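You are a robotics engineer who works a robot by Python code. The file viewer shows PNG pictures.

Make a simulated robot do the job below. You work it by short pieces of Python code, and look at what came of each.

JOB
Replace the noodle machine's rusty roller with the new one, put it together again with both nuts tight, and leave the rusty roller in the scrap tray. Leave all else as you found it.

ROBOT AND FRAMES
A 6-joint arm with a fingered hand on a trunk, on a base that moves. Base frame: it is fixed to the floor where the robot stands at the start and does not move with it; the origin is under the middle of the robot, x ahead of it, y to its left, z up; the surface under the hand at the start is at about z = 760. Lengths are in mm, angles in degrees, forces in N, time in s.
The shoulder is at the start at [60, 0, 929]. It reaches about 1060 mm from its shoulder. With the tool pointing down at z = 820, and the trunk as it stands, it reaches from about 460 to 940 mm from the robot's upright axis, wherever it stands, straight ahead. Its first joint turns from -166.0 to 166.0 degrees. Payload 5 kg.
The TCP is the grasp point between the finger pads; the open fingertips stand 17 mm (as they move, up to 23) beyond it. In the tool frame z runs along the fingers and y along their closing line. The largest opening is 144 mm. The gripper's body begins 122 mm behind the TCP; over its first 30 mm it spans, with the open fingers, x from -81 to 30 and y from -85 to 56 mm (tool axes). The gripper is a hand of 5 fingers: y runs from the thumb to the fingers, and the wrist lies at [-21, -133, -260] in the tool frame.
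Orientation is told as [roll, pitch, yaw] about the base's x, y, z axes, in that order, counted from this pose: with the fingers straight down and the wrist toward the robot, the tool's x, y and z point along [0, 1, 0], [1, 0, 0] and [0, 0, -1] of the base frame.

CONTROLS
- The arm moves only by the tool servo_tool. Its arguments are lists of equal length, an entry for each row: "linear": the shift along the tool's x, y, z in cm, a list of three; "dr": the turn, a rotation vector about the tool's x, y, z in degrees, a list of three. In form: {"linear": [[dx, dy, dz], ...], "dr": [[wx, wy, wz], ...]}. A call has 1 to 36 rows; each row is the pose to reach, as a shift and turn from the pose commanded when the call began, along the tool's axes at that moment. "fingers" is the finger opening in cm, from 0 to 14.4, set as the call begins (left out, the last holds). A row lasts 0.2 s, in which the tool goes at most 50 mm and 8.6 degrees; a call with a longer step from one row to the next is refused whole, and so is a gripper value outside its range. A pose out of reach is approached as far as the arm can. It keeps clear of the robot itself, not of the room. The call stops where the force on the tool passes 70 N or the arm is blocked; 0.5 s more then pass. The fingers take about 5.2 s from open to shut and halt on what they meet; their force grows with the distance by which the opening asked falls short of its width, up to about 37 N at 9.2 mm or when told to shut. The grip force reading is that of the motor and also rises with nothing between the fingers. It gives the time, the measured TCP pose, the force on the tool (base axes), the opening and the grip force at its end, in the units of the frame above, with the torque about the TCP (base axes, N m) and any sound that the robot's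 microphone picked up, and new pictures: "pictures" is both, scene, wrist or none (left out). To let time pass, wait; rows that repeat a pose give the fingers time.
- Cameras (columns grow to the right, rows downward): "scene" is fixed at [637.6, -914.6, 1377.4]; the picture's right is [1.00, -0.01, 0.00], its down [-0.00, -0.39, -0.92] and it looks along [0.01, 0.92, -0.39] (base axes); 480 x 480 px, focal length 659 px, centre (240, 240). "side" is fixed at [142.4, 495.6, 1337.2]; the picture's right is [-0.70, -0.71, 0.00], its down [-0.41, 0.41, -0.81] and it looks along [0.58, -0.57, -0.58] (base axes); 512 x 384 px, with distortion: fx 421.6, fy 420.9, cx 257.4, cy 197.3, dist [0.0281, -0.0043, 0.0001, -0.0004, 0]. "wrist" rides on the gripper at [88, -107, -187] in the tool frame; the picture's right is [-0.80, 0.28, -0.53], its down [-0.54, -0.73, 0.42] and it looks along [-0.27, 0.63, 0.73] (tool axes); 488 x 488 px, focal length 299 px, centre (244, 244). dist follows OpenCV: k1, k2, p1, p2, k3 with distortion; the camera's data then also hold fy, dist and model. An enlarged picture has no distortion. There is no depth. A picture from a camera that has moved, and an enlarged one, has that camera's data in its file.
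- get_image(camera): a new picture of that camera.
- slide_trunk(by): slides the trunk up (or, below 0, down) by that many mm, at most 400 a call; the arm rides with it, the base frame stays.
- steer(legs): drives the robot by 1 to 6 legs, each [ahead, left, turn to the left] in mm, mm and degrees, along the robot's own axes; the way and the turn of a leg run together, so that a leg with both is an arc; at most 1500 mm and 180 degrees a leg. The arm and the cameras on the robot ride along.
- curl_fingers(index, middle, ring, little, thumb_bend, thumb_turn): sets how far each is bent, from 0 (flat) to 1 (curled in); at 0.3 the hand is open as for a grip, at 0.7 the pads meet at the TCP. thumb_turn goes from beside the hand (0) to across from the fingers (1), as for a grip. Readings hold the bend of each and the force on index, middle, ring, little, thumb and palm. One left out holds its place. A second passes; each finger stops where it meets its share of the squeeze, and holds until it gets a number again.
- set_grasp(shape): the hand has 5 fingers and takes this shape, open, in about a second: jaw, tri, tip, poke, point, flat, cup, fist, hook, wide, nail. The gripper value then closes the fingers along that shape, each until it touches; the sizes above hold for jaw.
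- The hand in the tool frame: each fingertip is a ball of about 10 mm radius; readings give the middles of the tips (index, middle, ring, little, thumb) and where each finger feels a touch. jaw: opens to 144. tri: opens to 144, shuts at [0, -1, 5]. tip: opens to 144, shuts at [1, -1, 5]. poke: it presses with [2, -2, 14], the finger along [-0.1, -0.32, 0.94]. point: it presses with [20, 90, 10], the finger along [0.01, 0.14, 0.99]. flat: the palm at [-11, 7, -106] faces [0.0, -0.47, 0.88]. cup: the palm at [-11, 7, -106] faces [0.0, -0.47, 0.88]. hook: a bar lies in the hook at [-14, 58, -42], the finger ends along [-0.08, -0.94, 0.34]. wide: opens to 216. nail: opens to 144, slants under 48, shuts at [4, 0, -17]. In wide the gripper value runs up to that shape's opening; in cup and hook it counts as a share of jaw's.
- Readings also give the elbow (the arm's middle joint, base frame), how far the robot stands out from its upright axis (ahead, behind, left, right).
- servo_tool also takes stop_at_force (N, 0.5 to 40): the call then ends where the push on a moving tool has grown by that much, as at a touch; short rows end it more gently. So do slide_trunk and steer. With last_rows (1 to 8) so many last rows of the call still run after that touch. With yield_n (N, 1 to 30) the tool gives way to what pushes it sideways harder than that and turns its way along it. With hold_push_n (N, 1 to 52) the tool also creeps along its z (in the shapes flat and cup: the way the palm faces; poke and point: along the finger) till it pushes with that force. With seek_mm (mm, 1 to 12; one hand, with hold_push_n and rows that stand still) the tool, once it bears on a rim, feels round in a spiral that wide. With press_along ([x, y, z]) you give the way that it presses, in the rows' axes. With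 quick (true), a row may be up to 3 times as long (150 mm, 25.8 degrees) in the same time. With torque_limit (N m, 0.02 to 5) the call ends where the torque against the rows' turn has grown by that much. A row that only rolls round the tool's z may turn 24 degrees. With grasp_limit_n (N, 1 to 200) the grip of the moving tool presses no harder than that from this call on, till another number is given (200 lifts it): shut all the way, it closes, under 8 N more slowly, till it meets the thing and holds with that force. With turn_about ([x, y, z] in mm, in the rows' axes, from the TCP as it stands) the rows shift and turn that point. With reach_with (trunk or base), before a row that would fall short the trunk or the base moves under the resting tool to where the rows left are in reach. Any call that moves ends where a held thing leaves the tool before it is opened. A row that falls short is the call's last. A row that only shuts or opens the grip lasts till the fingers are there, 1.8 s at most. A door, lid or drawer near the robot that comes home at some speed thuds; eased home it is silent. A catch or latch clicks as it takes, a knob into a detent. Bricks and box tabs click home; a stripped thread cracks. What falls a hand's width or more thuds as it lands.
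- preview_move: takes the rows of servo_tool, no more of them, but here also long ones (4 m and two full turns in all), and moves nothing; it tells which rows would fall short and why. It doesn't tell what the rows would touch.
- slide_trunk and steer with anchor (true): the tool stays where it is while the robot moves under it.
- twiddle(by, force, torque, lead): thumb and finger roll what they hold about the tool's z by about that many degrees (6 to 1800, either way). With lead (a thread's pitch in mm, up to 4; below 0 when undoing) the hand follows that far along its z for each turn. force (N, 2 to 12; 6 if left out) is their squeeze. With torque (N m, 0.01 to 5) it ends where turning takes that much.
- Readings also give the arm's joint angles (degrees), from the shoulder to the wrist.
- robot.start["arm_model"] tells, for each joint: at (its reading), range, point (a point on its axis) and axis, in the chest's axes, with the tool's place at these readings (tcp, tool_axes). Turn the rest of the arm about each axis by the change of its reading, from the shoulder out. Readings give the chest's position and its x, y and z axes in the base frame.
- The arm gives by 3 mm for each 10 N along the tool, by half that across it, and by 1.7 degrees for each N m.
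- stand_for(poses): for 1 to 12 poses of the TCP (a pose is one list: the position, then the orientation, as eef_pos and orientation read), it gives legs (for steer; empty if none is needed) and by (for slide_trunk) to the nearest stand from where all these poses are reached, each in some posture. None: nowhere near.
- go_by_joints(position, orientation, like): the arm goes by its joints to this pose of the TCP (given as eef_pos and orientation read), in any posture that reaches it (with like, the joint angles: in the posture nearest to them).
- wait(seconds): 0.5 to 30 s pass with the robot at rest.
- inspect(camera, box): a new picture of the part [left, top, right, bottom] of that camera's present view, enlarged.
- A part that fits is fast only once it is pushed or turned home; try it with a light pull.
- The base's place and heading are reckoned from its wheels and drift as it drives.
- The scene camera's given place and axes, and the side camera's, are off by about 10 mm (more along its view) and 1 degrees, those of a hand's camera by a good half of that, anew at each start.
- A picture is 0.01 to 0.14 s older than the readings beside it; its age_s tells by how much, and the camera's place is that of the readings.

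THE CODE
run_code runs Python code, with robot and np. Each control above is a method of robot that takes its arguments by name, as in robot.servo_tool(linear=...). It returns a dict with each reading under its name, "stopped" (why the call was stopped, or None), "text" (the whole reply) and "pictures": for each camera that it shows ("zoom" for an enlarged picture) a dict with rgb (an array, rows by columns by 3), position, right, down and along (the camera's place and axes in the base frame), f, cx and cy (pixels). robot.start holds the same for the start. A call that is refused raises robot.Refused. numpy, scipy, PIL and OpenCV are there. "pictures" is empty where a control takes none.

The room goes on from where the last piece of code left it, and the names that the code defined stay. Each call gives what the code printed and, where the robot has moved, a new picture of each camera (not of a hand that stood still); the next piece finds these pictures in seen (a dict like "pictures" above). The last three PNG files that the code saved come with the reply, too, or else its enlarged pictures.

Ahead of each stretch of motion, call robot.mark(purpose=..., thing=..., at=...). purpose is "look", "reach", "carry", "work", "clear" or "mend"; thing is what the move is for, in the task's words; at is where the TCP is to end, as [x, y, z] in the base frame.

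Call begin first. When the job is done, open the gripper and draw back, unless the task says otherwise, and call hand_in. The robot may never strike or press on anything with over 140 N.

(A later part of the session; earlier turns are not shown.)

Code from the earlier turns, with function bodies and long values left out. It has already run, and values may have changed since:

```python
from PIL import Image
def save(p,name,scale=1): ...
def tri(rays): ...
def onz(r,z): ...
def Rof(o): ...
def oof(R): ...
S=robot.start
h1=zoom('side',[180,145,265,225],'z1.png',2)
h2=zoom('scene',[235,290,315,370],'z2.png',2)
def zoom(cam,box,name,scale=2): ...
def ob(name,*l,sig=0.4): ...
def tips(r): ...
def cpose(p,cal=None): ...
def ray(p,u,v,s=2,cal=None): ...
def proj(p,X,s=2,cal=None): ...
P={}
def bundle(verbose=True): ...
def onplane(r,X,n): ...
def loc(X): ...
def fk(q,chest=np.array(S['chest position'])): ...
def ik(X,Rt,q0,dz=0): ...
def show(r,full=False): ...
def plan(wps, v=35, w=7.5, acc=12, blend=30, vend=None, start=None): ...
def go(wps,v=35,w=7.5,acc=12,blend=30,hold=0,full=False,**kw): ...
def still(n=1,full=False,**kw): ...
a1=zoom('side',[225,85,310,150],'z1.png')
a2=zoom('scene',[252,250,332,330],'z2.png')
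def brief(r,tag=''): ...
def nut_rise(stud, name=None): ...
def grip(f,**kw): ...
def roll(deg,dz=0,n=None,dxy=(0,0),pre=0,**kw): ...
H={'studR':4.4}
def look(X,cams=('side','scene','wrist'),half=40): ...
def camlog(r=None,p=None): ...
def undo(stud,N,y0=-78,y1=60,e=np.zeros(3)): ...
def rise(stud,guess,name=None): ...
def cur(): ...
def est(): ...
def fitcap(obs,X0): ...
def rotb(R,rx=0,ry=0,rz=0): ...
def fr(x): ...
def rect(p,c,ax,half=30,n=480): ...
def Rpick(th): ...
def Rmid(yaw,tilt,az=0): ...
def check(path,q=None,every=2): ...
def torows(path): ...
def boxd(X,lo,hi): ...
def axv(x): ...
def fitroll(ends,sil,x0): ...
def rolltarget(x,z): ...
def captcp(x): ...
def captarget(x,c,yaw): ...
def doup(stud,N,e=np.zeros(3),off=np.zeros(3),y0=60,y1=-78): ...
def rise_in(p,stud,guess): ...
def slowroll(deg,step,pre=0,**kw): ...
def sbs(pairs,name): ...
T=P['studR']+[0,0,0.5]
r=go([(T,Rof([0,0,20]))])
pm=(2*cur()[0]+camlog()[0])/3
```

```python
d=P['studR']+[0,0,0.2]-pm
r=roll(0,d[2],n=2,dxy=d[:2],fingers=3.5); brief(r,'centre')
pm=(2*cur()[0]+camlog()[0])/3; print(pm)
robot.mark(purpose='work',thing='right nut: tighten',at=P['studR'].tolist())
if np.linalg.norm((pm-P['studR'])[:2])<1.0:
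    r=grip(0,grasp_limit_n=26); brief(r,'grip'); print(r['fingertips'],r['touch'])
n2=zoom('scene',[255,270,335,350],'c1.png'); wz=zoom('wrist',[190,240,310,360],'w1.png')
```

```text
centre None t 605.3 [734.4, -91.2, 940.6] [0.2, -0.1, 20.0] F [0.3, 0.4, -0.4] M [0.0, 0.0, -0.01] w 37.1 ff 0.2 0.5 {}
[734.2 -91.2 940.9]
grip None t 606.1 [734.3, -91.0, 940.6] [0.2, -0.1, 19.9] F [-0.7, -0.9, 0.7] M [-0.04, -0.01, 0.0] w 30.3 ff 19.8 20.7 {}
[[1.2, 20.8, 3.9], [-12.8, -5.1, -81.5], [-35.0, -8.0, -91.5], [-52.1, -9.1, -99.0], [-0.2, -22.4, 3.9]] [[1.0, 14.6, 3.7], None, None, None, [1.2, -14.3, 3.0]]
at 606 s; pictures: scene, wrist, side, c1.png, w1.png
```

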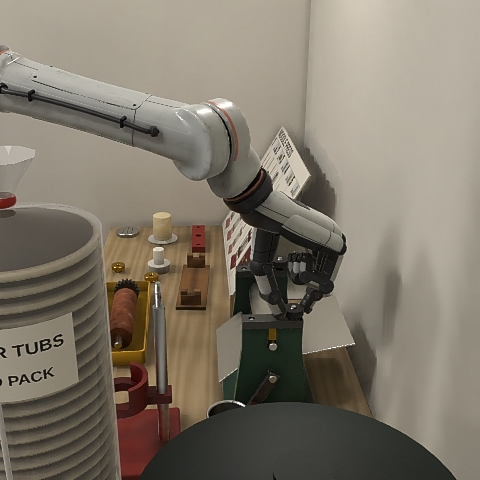

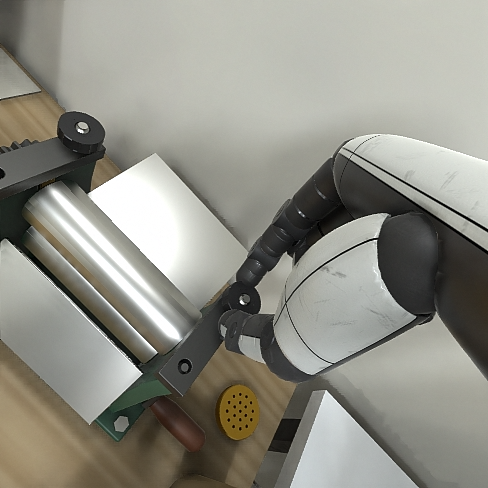

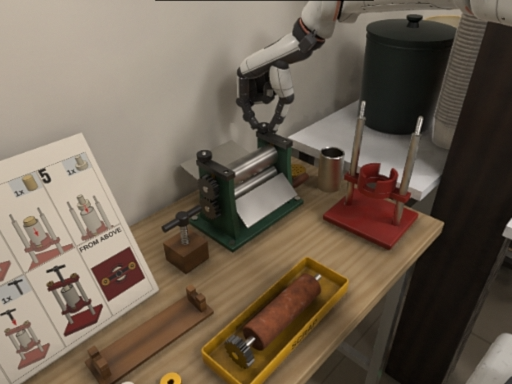

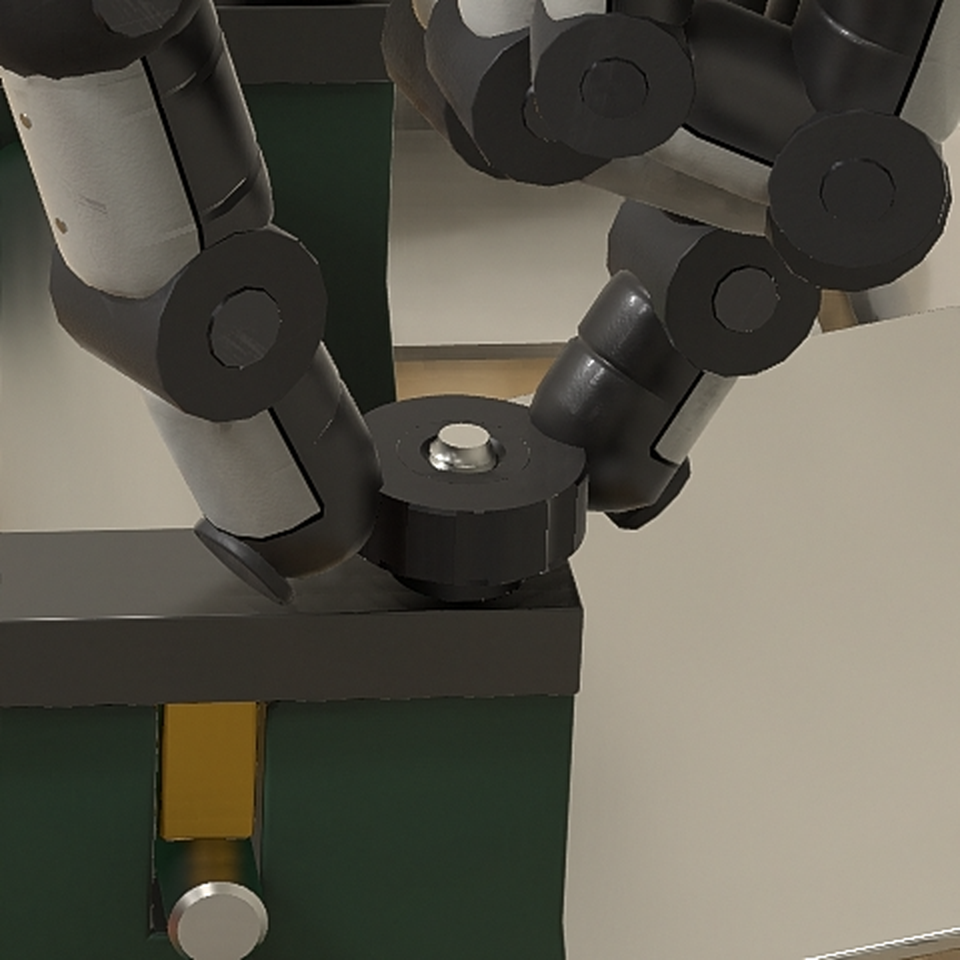

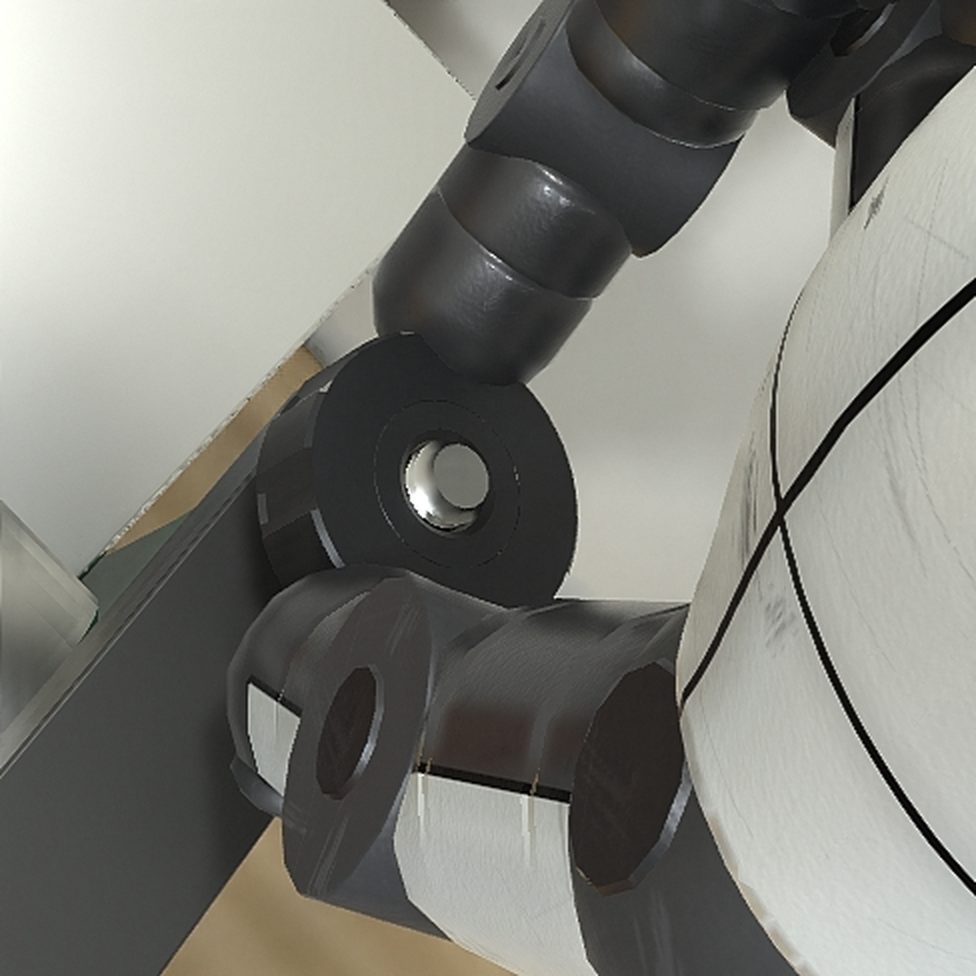

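```python
r=slowroll(-24,2,torque_limit=0.47); brief(r,'tight'); print(r['fingertips'],r['touch'], r.get('sound'))
n3=zoom('scene',[255,270,335,350],'c1.png'); wz=zoom('wrist',[190,240,310,360],'w1.png')
```

```text
tight None t 610.5 [735.0, -90.6, 940.0] [0.1, 0.2, -3.0] F [0.2, 2.2, -0.7] M [0.04, -0.04, 0.44] w 27.9 ff 27.0 23.0 {}
[[2.0, 20.3, 5.2], [-11.3, -2.6, -83.3], [-36.0, -6.1, -92.8], [-53.2, -6.9, -100.1], [-2.1, -23.5, 3.1]] [[0.5, 14.3, 5.0], None, None, None, [-0.6, -16.0, 2.6]] None
at 610 s; pictures: scene, wrist, side, c1.png, w1.png
```

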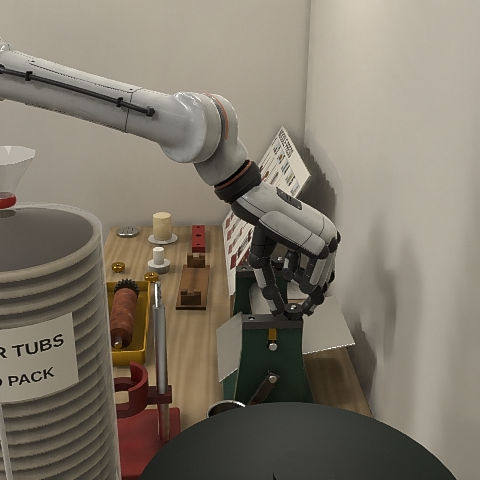

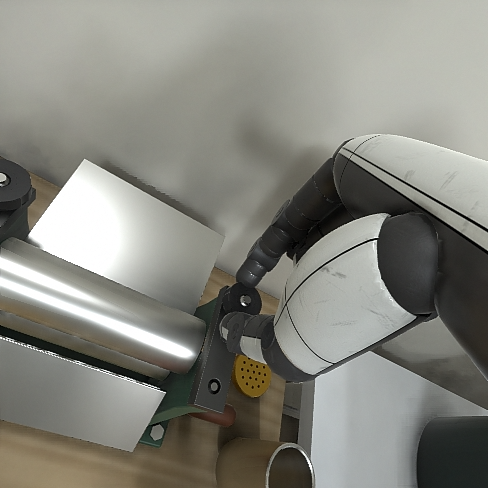

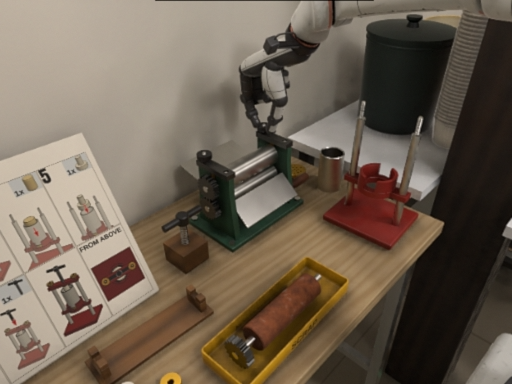

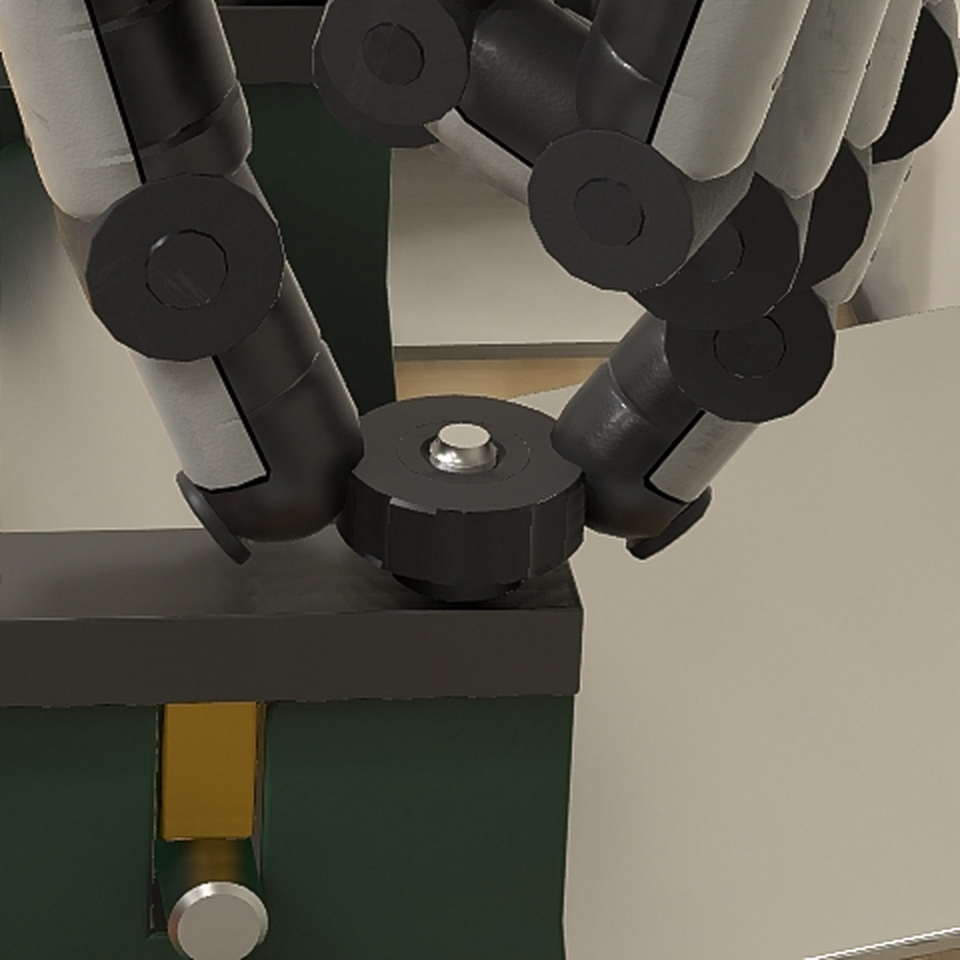

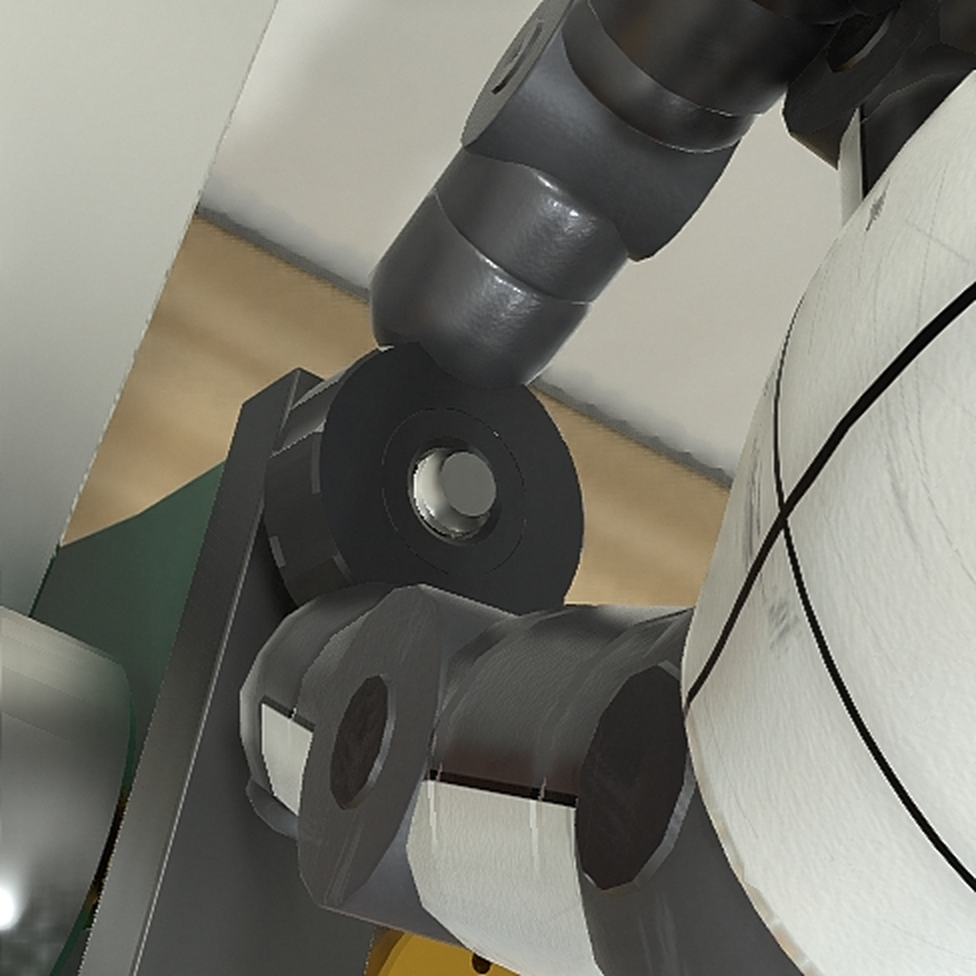

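```python
r=slowroll(-10,2,torque_limit=0.14); brief(r,'tight'); print(r['fingertips'],r['touch'], r.get('sound'))
n4=zoom('scene',[255,270,335,350],'c1.png')
```

```text
tight None t 611.9 [734.7, -87.3, 940.3] [0.1, -0.2, -13.4] F [5.0, 11.3, -0.7] M [0.0, -0.02, 0.3] w 27.4 ff 23.8 16.7 {}
[[1.0, 20.0, 4.2], [-11.3, -2.6, -83.3], [-36.0, -6.1, -92.8], [-53.2, -6.9, -100.1], [6.9, -18.6, 2.9]] [[-1.5, 13.9, 3.9], None, None, None, [4.4, -10.8, 3.1]] None
at 612 s; pictures: scene, wrist, side, c1.png
```

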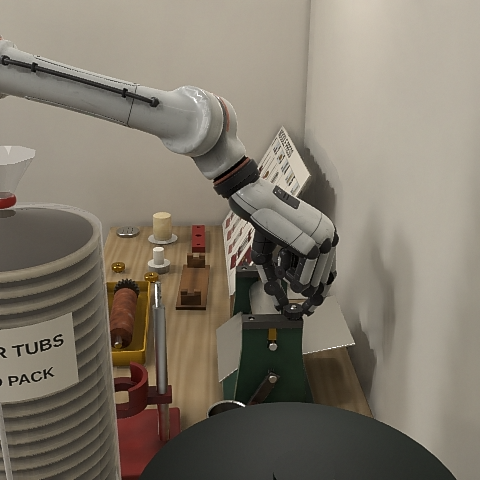

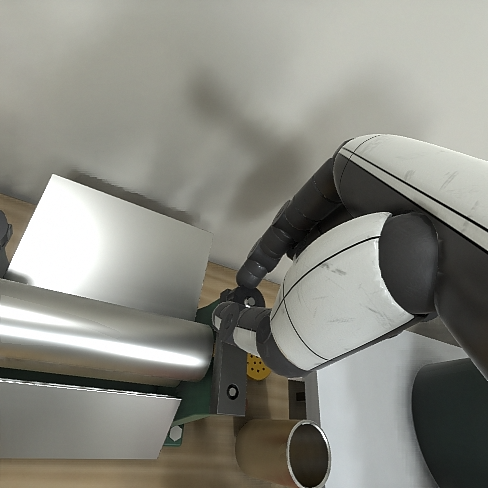

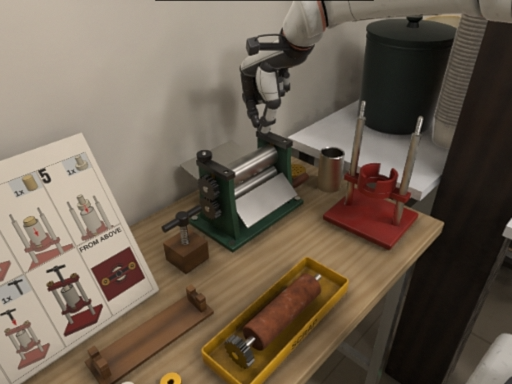

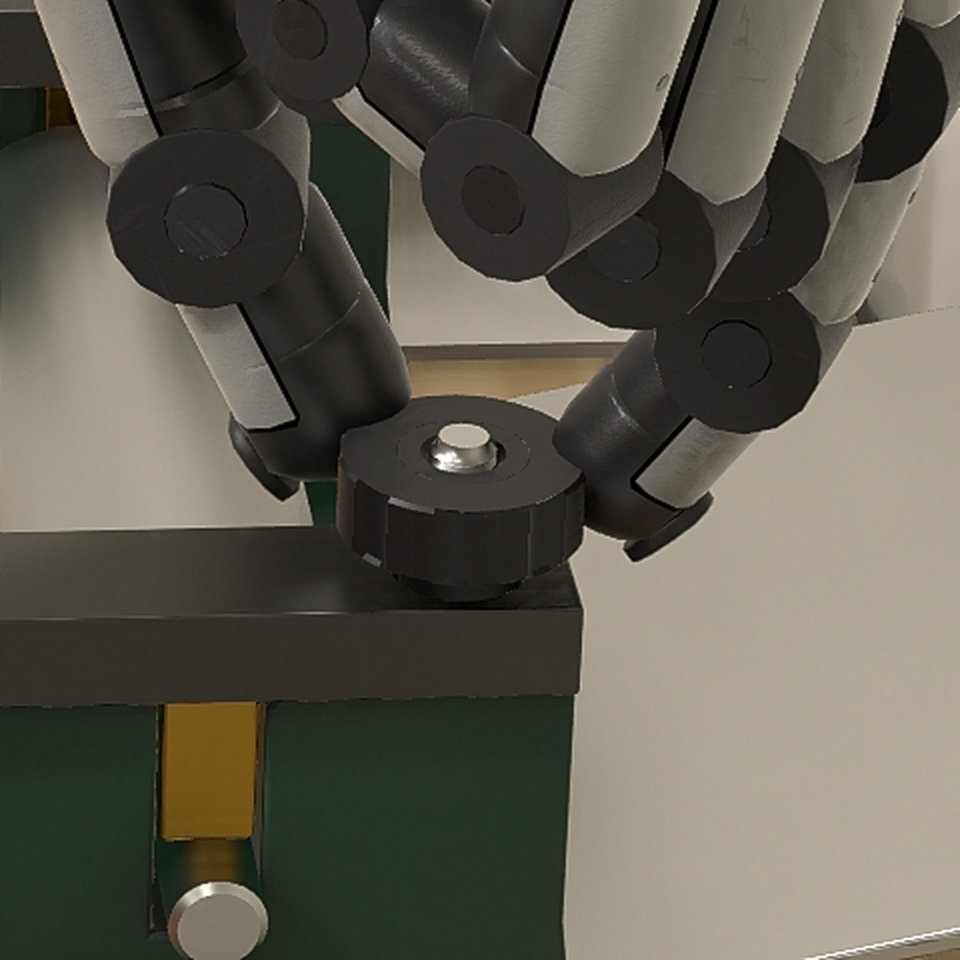

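```python
b2=zoom('scene',[252,250,332,330],None); k2=zoom('scene',[235,290,315,370],None)
sbs([(a2,b2,(620,860,360,640))],'cmp1.png')
sbs([(h2,k2,(140,380,564,844))],'cmp2.png')
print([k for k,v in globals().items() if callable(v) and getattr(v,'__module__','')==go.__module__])
```

```text
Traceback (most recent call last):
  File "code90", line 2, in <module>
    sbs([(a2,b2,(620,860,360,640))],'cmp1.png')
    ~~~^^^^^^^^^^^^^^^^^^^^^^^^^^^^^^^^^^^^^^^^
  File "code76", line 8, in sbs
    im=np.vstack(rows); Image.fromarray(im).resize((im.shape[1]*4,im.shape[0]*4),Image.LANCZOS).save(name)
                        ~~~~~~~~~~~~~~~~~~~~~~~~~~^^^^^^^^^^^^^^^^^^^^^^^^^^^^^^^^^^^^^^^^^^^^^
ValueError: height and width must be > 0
at 612 s; pictures: 544_zoom.png, 545_zoom.png
```

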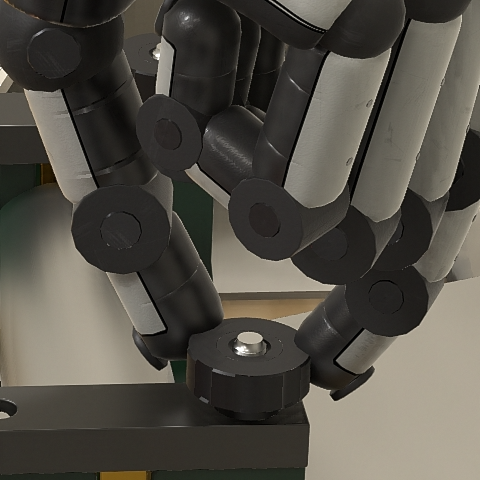

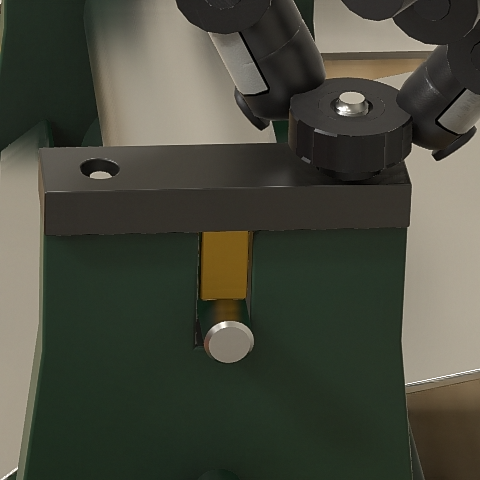

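```python
sbs([(a2,b2,(305,435,175,325)),(h2,k2,(65,195,277,427))],'cmp1.png')
def edge(p,x0,x1,y0,y1):
    g=np.asarray(p['rgb']).astype(float).mean(2)[y0:y1,x0:x1]
    top=g[:2].mean(0); bot=g[-2:].mean(0)
    return y0+((g-bot)/(top-bot)).sum(0)
for A,B,(x0,x1,y0,y1) in ((a2,b2,(236,262,312,325)),(h2,k2,(338,364,72,85))):
    ea,eb=edge(A,x0,x1,y0,y1),edge(B,x0,x1,y0,y1); print(ea.mean(),eb.mean(),(eb-ea).mean(),(eb-ea).std())
print(proj(b2,P['studR'],1)-proj(b2,P['studR']+[0,0,1],1))
```

```text
317.18834151170336 317.92830242503646 0.7399609133330238 0.23339868868142669
77.17057756571923 77.95977489711801 0.7891973313987879 0.2553301226167267
[-0.1  3.7]
at 612 s; pictures: cmp1.png
```

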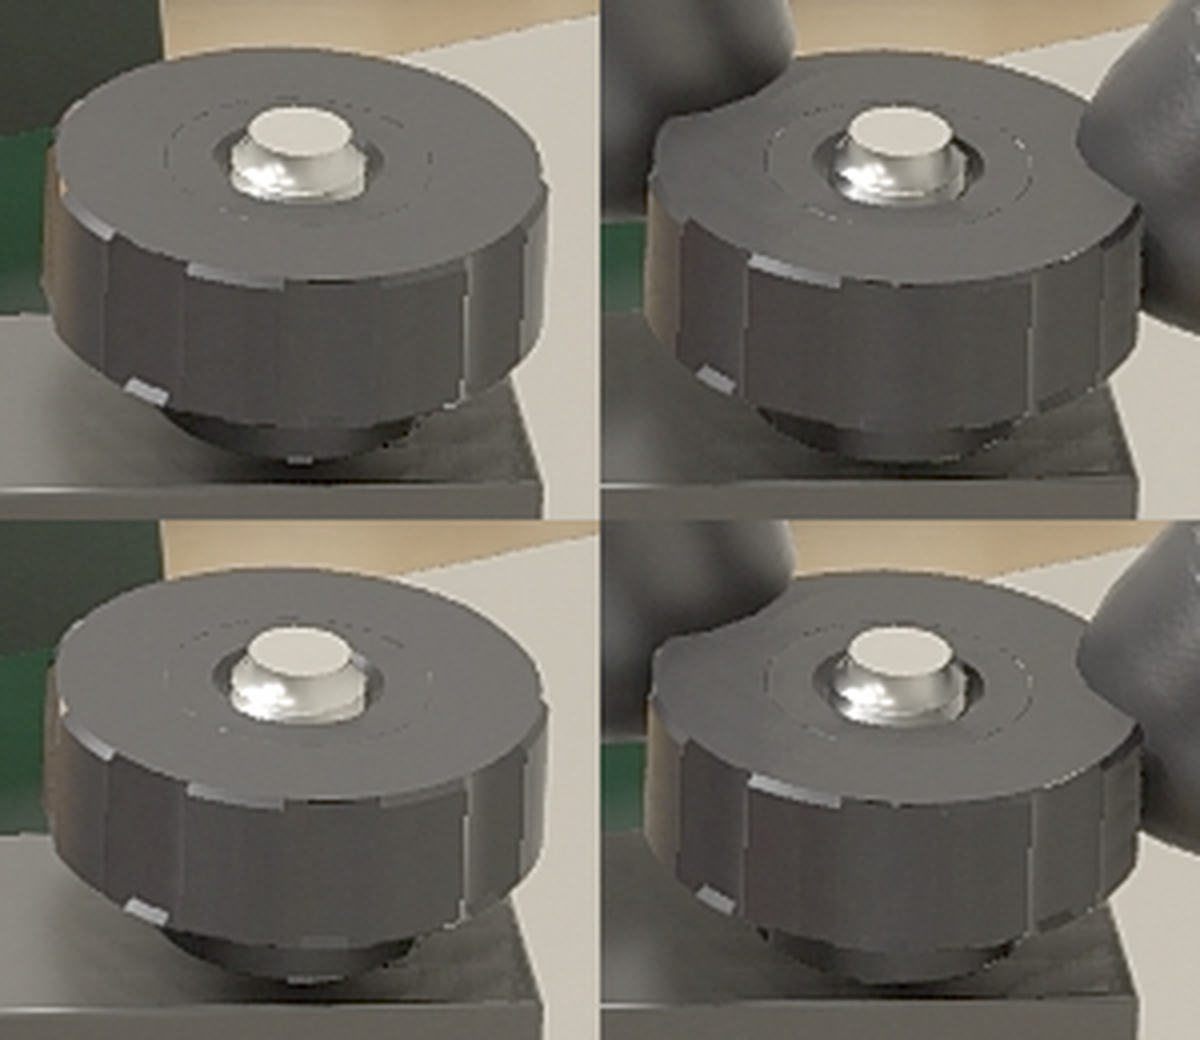

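```python
E=np.array([600,-40,1040.])
robot.mark(purpose='clear',thing='right nut',at=E.tolist())
r=grip(4.8); brief(r,'open')
p0,R0=cur()
r=go([(p0+[0,0,55],R0),(E,Rof([0,0,0]))],fingers=8); brief(r,'clear')
b2=zoom('scene',[252,250,332,330],None); k2=zoom('scene',[235,290,315,370],None)
k1=zoom('side',[180,145,265,225],None); b1=zoom('side',[225,85,310,150],None)
def pair(ps,name,s=1):
    im=np.vstack([np.hstack([np.asarray(a['rgb']),np.asarray(b['rgb'])]) for a,b in ps])
    im=np.clip(255*(im/255.)**0.7,0,255).astype('uint8'); Image.fromarray(im).resize((int(im.shape[1]*s),int(im.shape[0]*s)),Image.LANCZOS).save(name)
pair([(a2,b2),(h2,k2)],'cmp1.png',1.3); pair([(h1,k1),(a1,b1)],'cmp2.png',1.4)
pair([(S['pictures']['side'],robot.get_image(camera='side')['pictures']['side'])],'cmp3.png',1.6)
for A,B,(x0,x1,y0,y1) in ((a2,b2,(236,262,312,325)),(h2,k2,(338,364,72,85))):
    ea,eb=edge(A,x0,x1,y0,y1),edge(B,x0,x1,y0,y1); print((eb-ea).mean())
```

```text
open None t 614.6 [734.8, -84.8, 940.3] [0.2, -0.1, -12.7] F [-0.5, -0.2, -0.6] M [0.0, 0.0, -0.01] w 48.9 ff 0.0 0.0 {}
rows 9
{'stopped': None, 'time': 617.0, 'eef_pos': [593.4, -72.7, 1039.5], 'orientation': [-0.2, 0.1, -1.1], 'wrist_force': [-0.2, -0.6, 0.0], 'moment': [0.03, -0.04, -0.03], 'width': 77.5, 'grip_force': 0.0, 'finger forces': [0.1, 0.0, 0.0, 0.0, 0.0, 0.0], 'fingertips': [[0.9, 50.1, 5.6], [-12.5, -4.3, -66.5], [-35.6, -10.1, -79.1], [-52.2, -12.3, -88.4], [-0.3, -51.5, 5.2]], 'joint angles': [12.8, -6.7, 0.0, 99.8, -7.2, 59.4, -31.0]}
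{"joints allow a turn about the tool's z of": [120.0, -100.0]}
clear None t 617.0 [593.4, -72.7, 1039.5] [-0.2, 0.1, -1.1] F [-0.2, -0.6, 0.0] M [0.03, -0.04, -0.03] w 77.5 ff 0.1 0.0 {}
0.1869924587404057
0.2192244951533214
at 617 s; pictures: scene, wrist, side, cmp1.png, cmp2.png, cmp3.png
```

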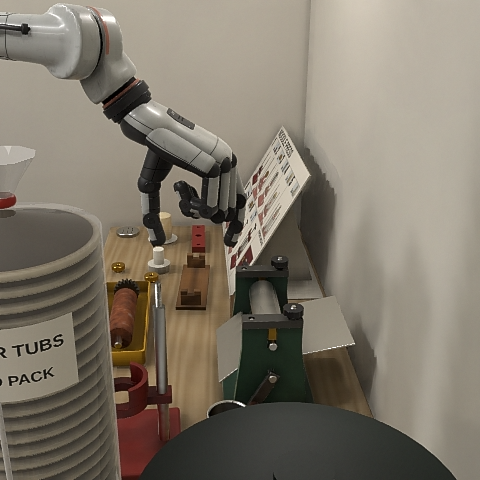

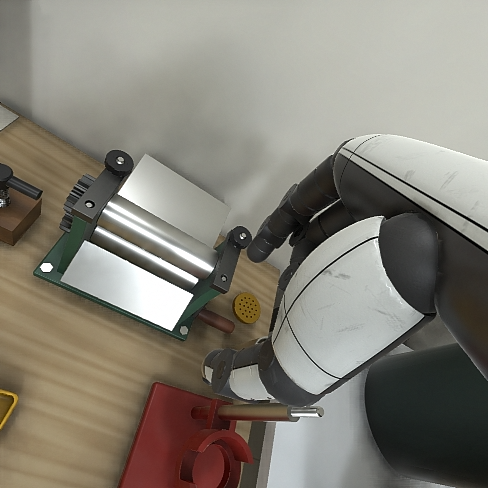

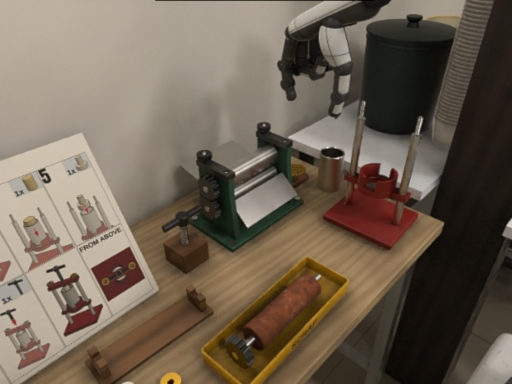

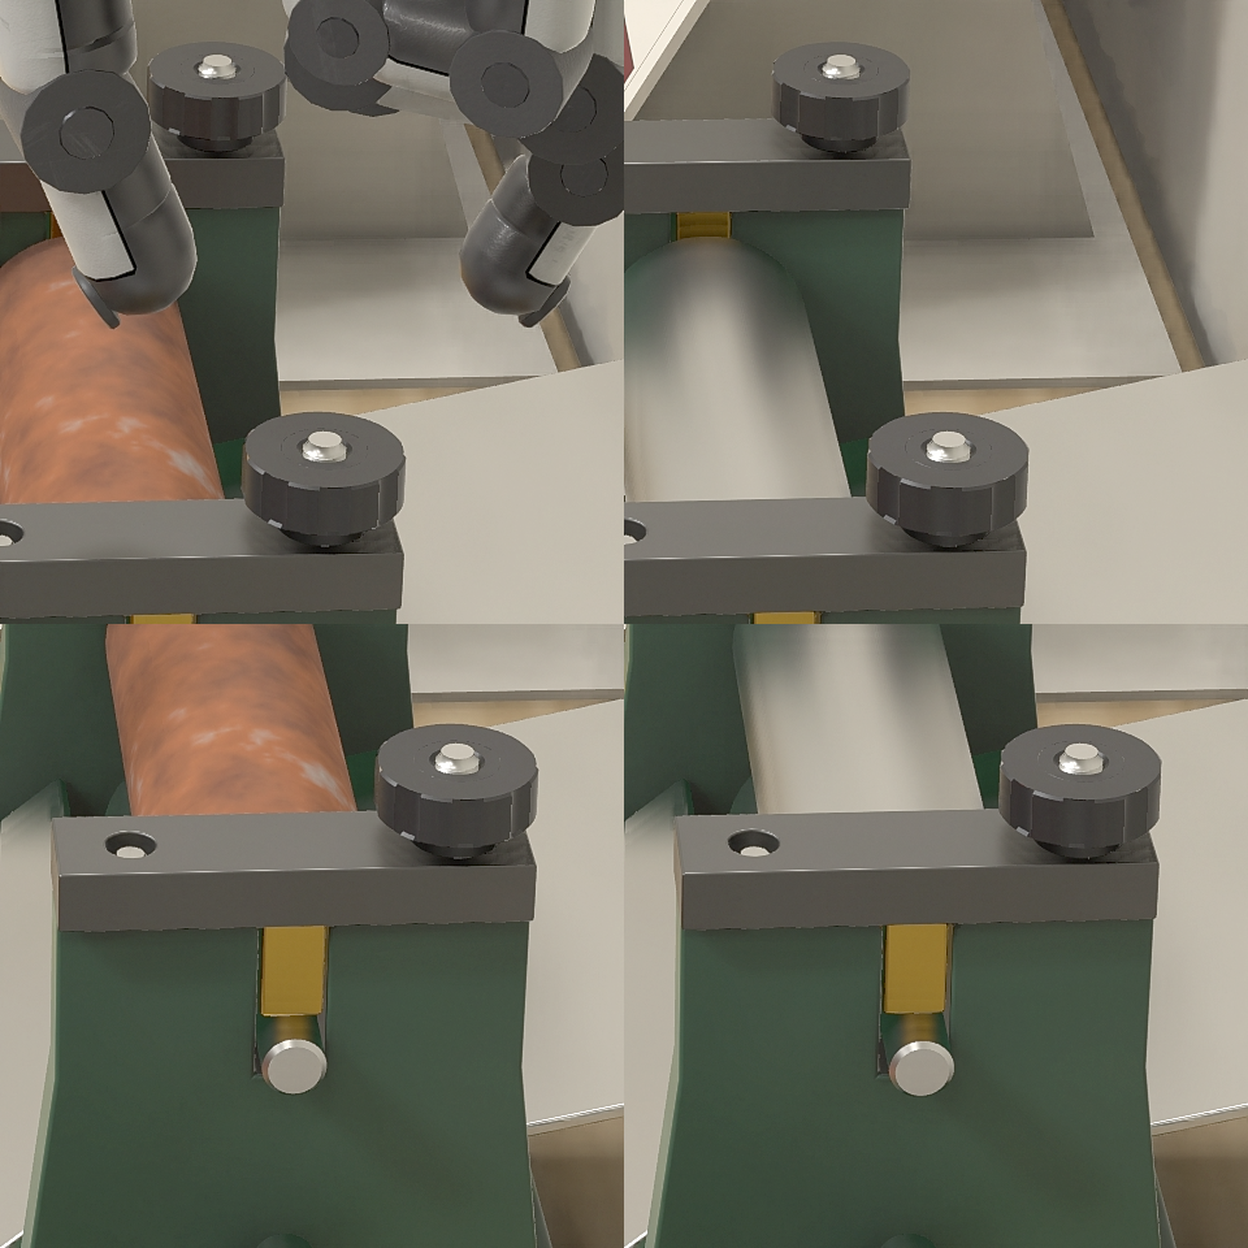

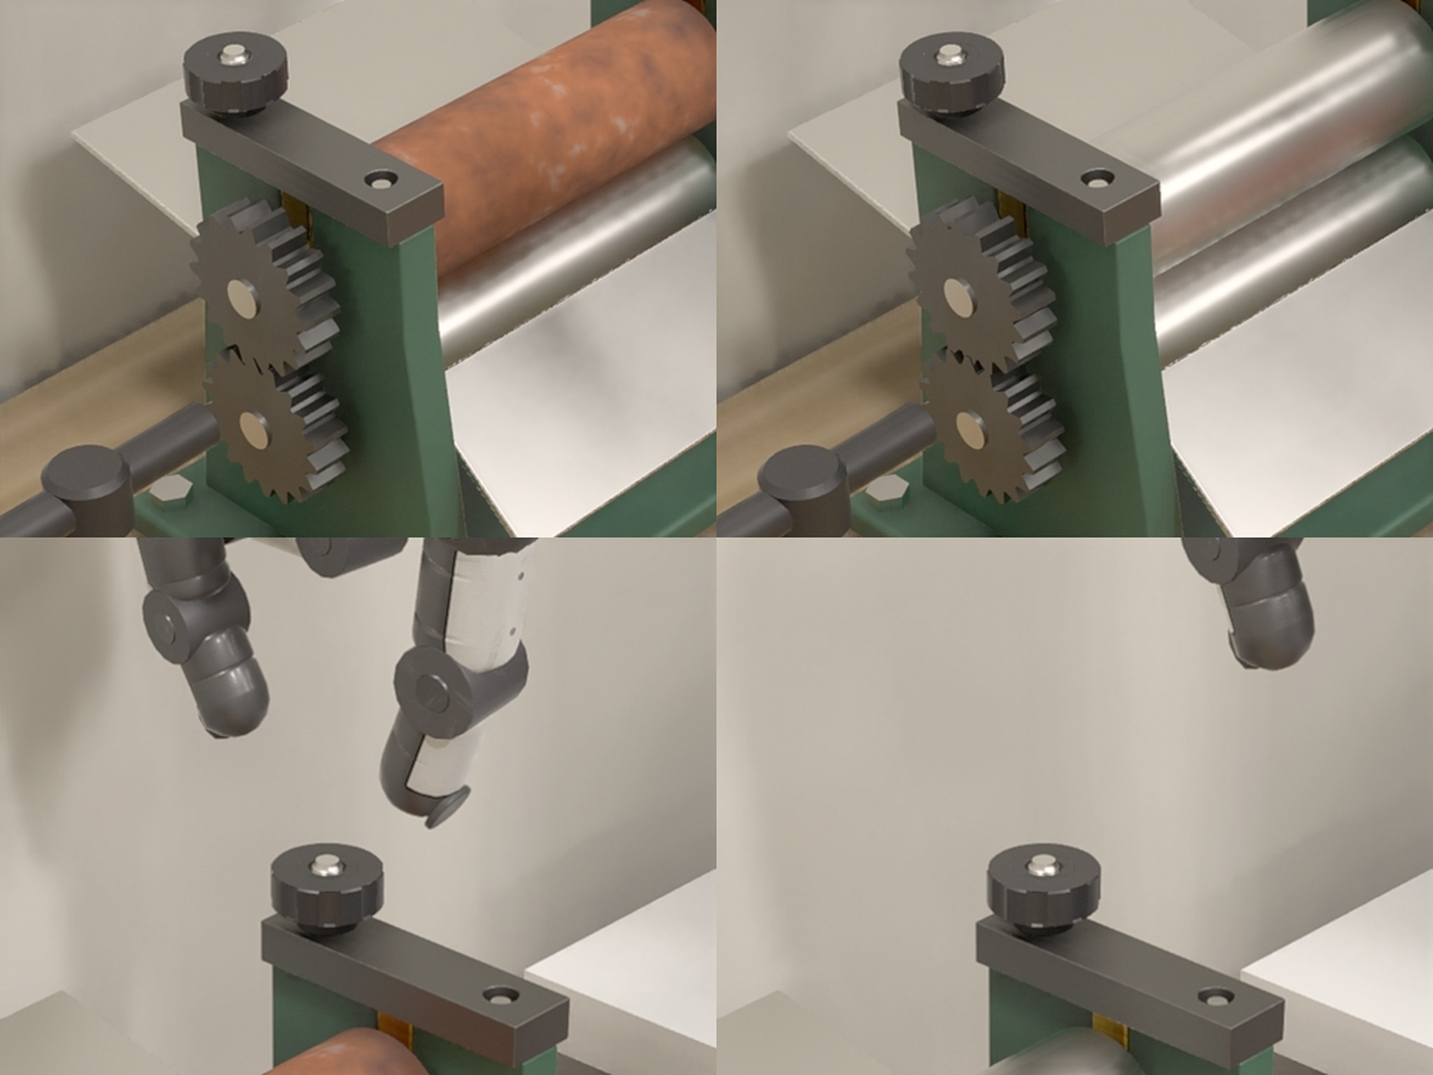

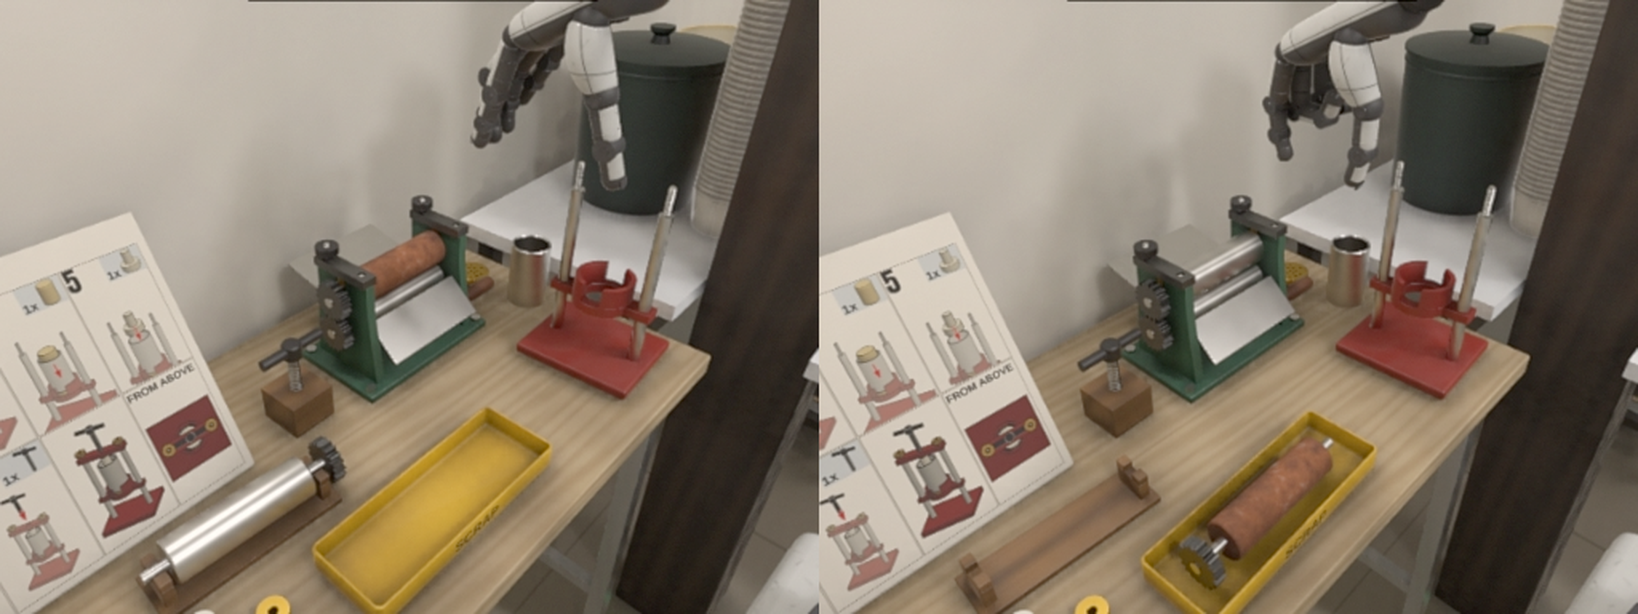

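```python
R0=np.array([[0,1,0],[1,0,0],[0,0,-1.]]).T  # restore the helper's reference frame, which the last piece overwrote
pair([(S['pictures']['scene'],robot.get_image(camera='scene')['pictures']['scene'])],'cmp1.png',1.6)
zoom('side',[190,250,360,380],'t1.png')
sbs([(a2,b2,(305,435,175,325)),(a2,b2,(10,140,95,245))],'cmp2.png')
```

```text
at 617 s; pictures: cmp1.png, t1.png, cmp2.png
```

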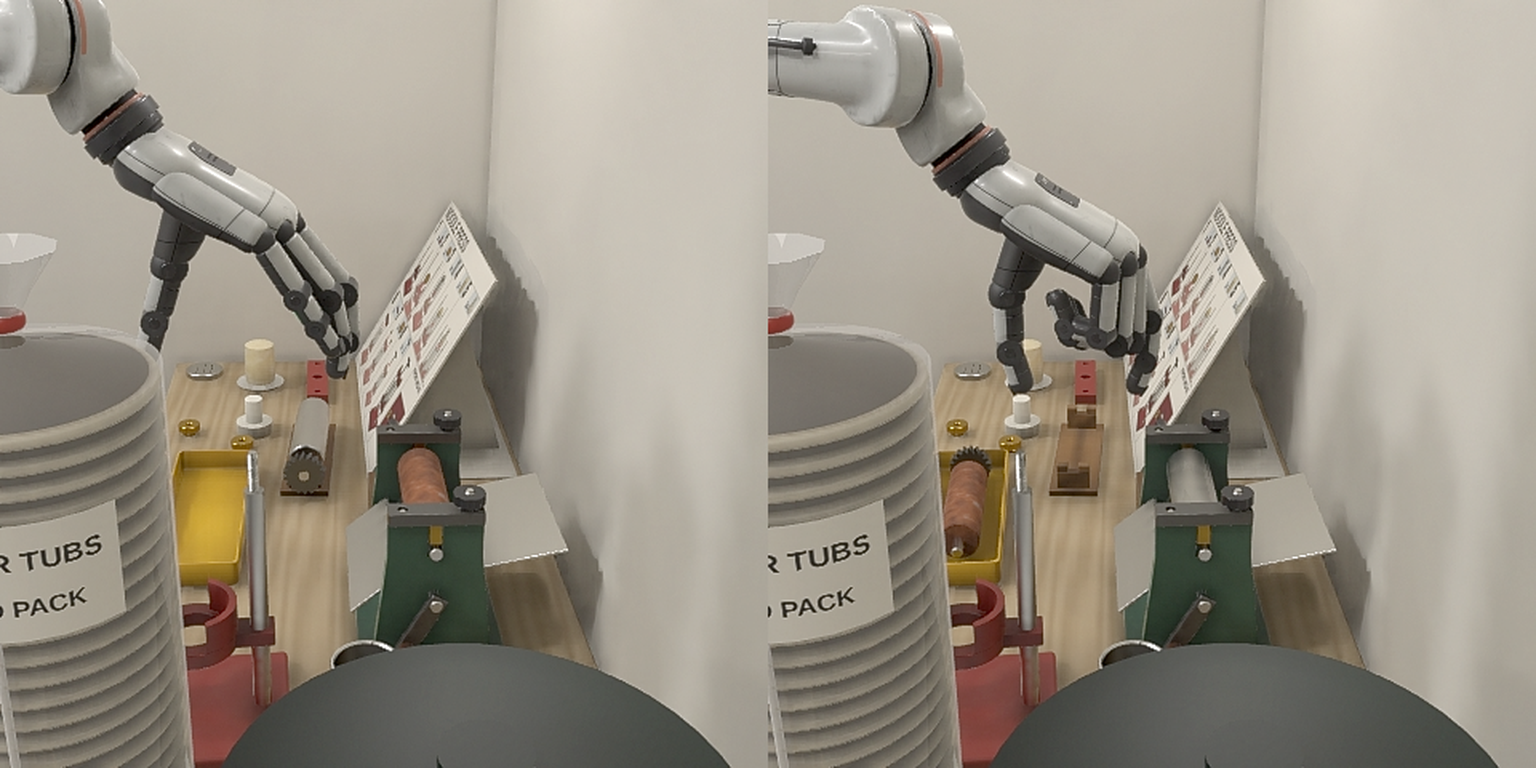

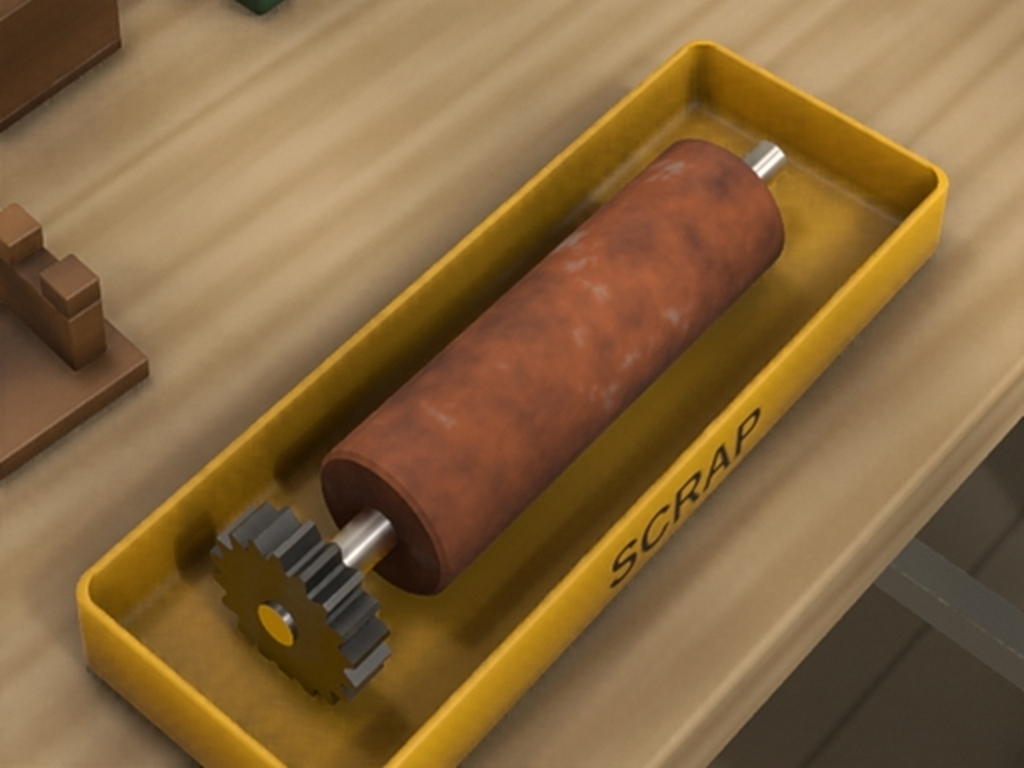

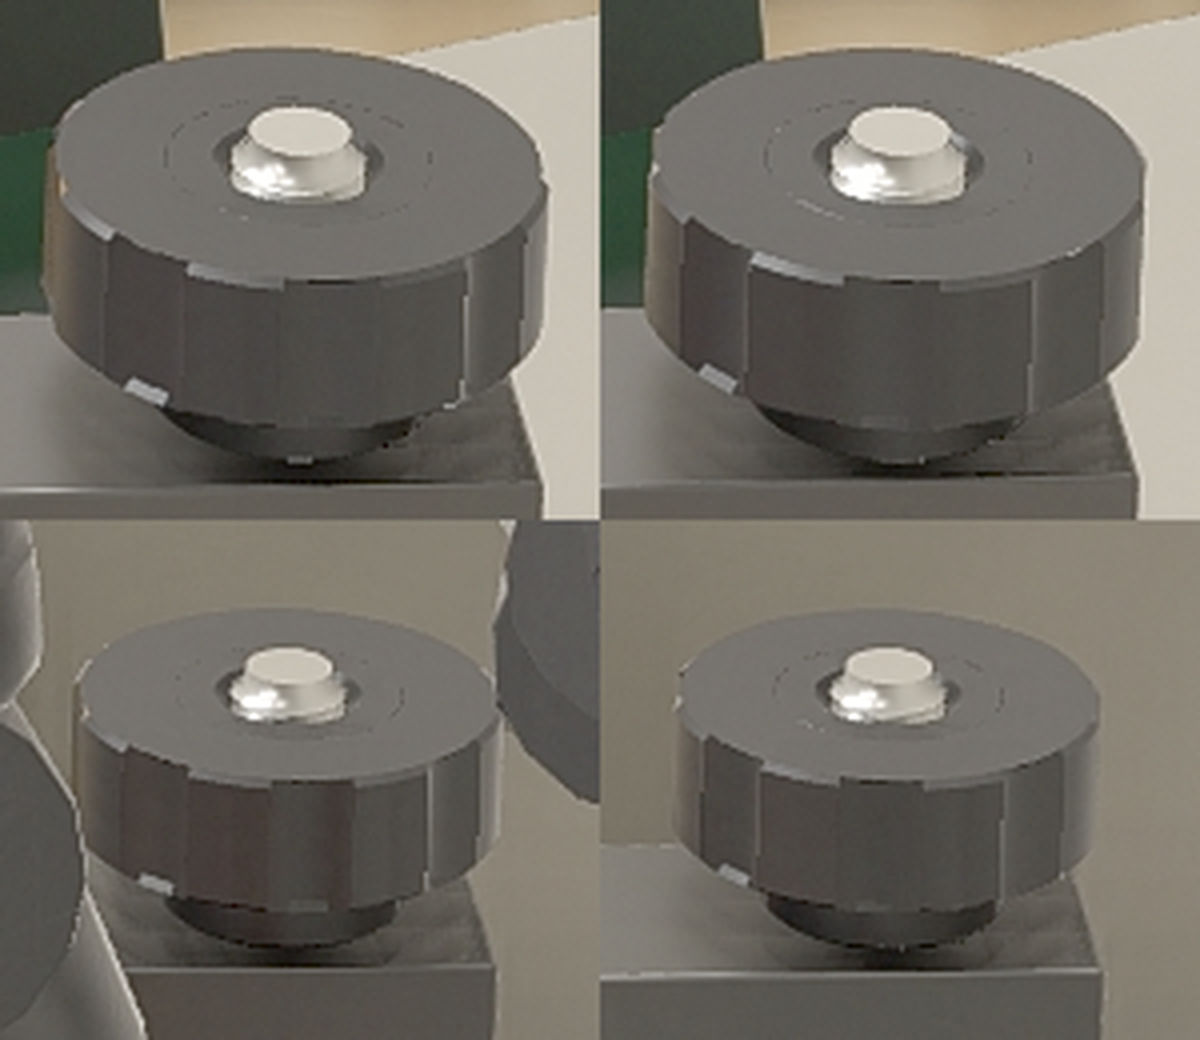

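Request:
hand_in()

```text
Handed in.
```

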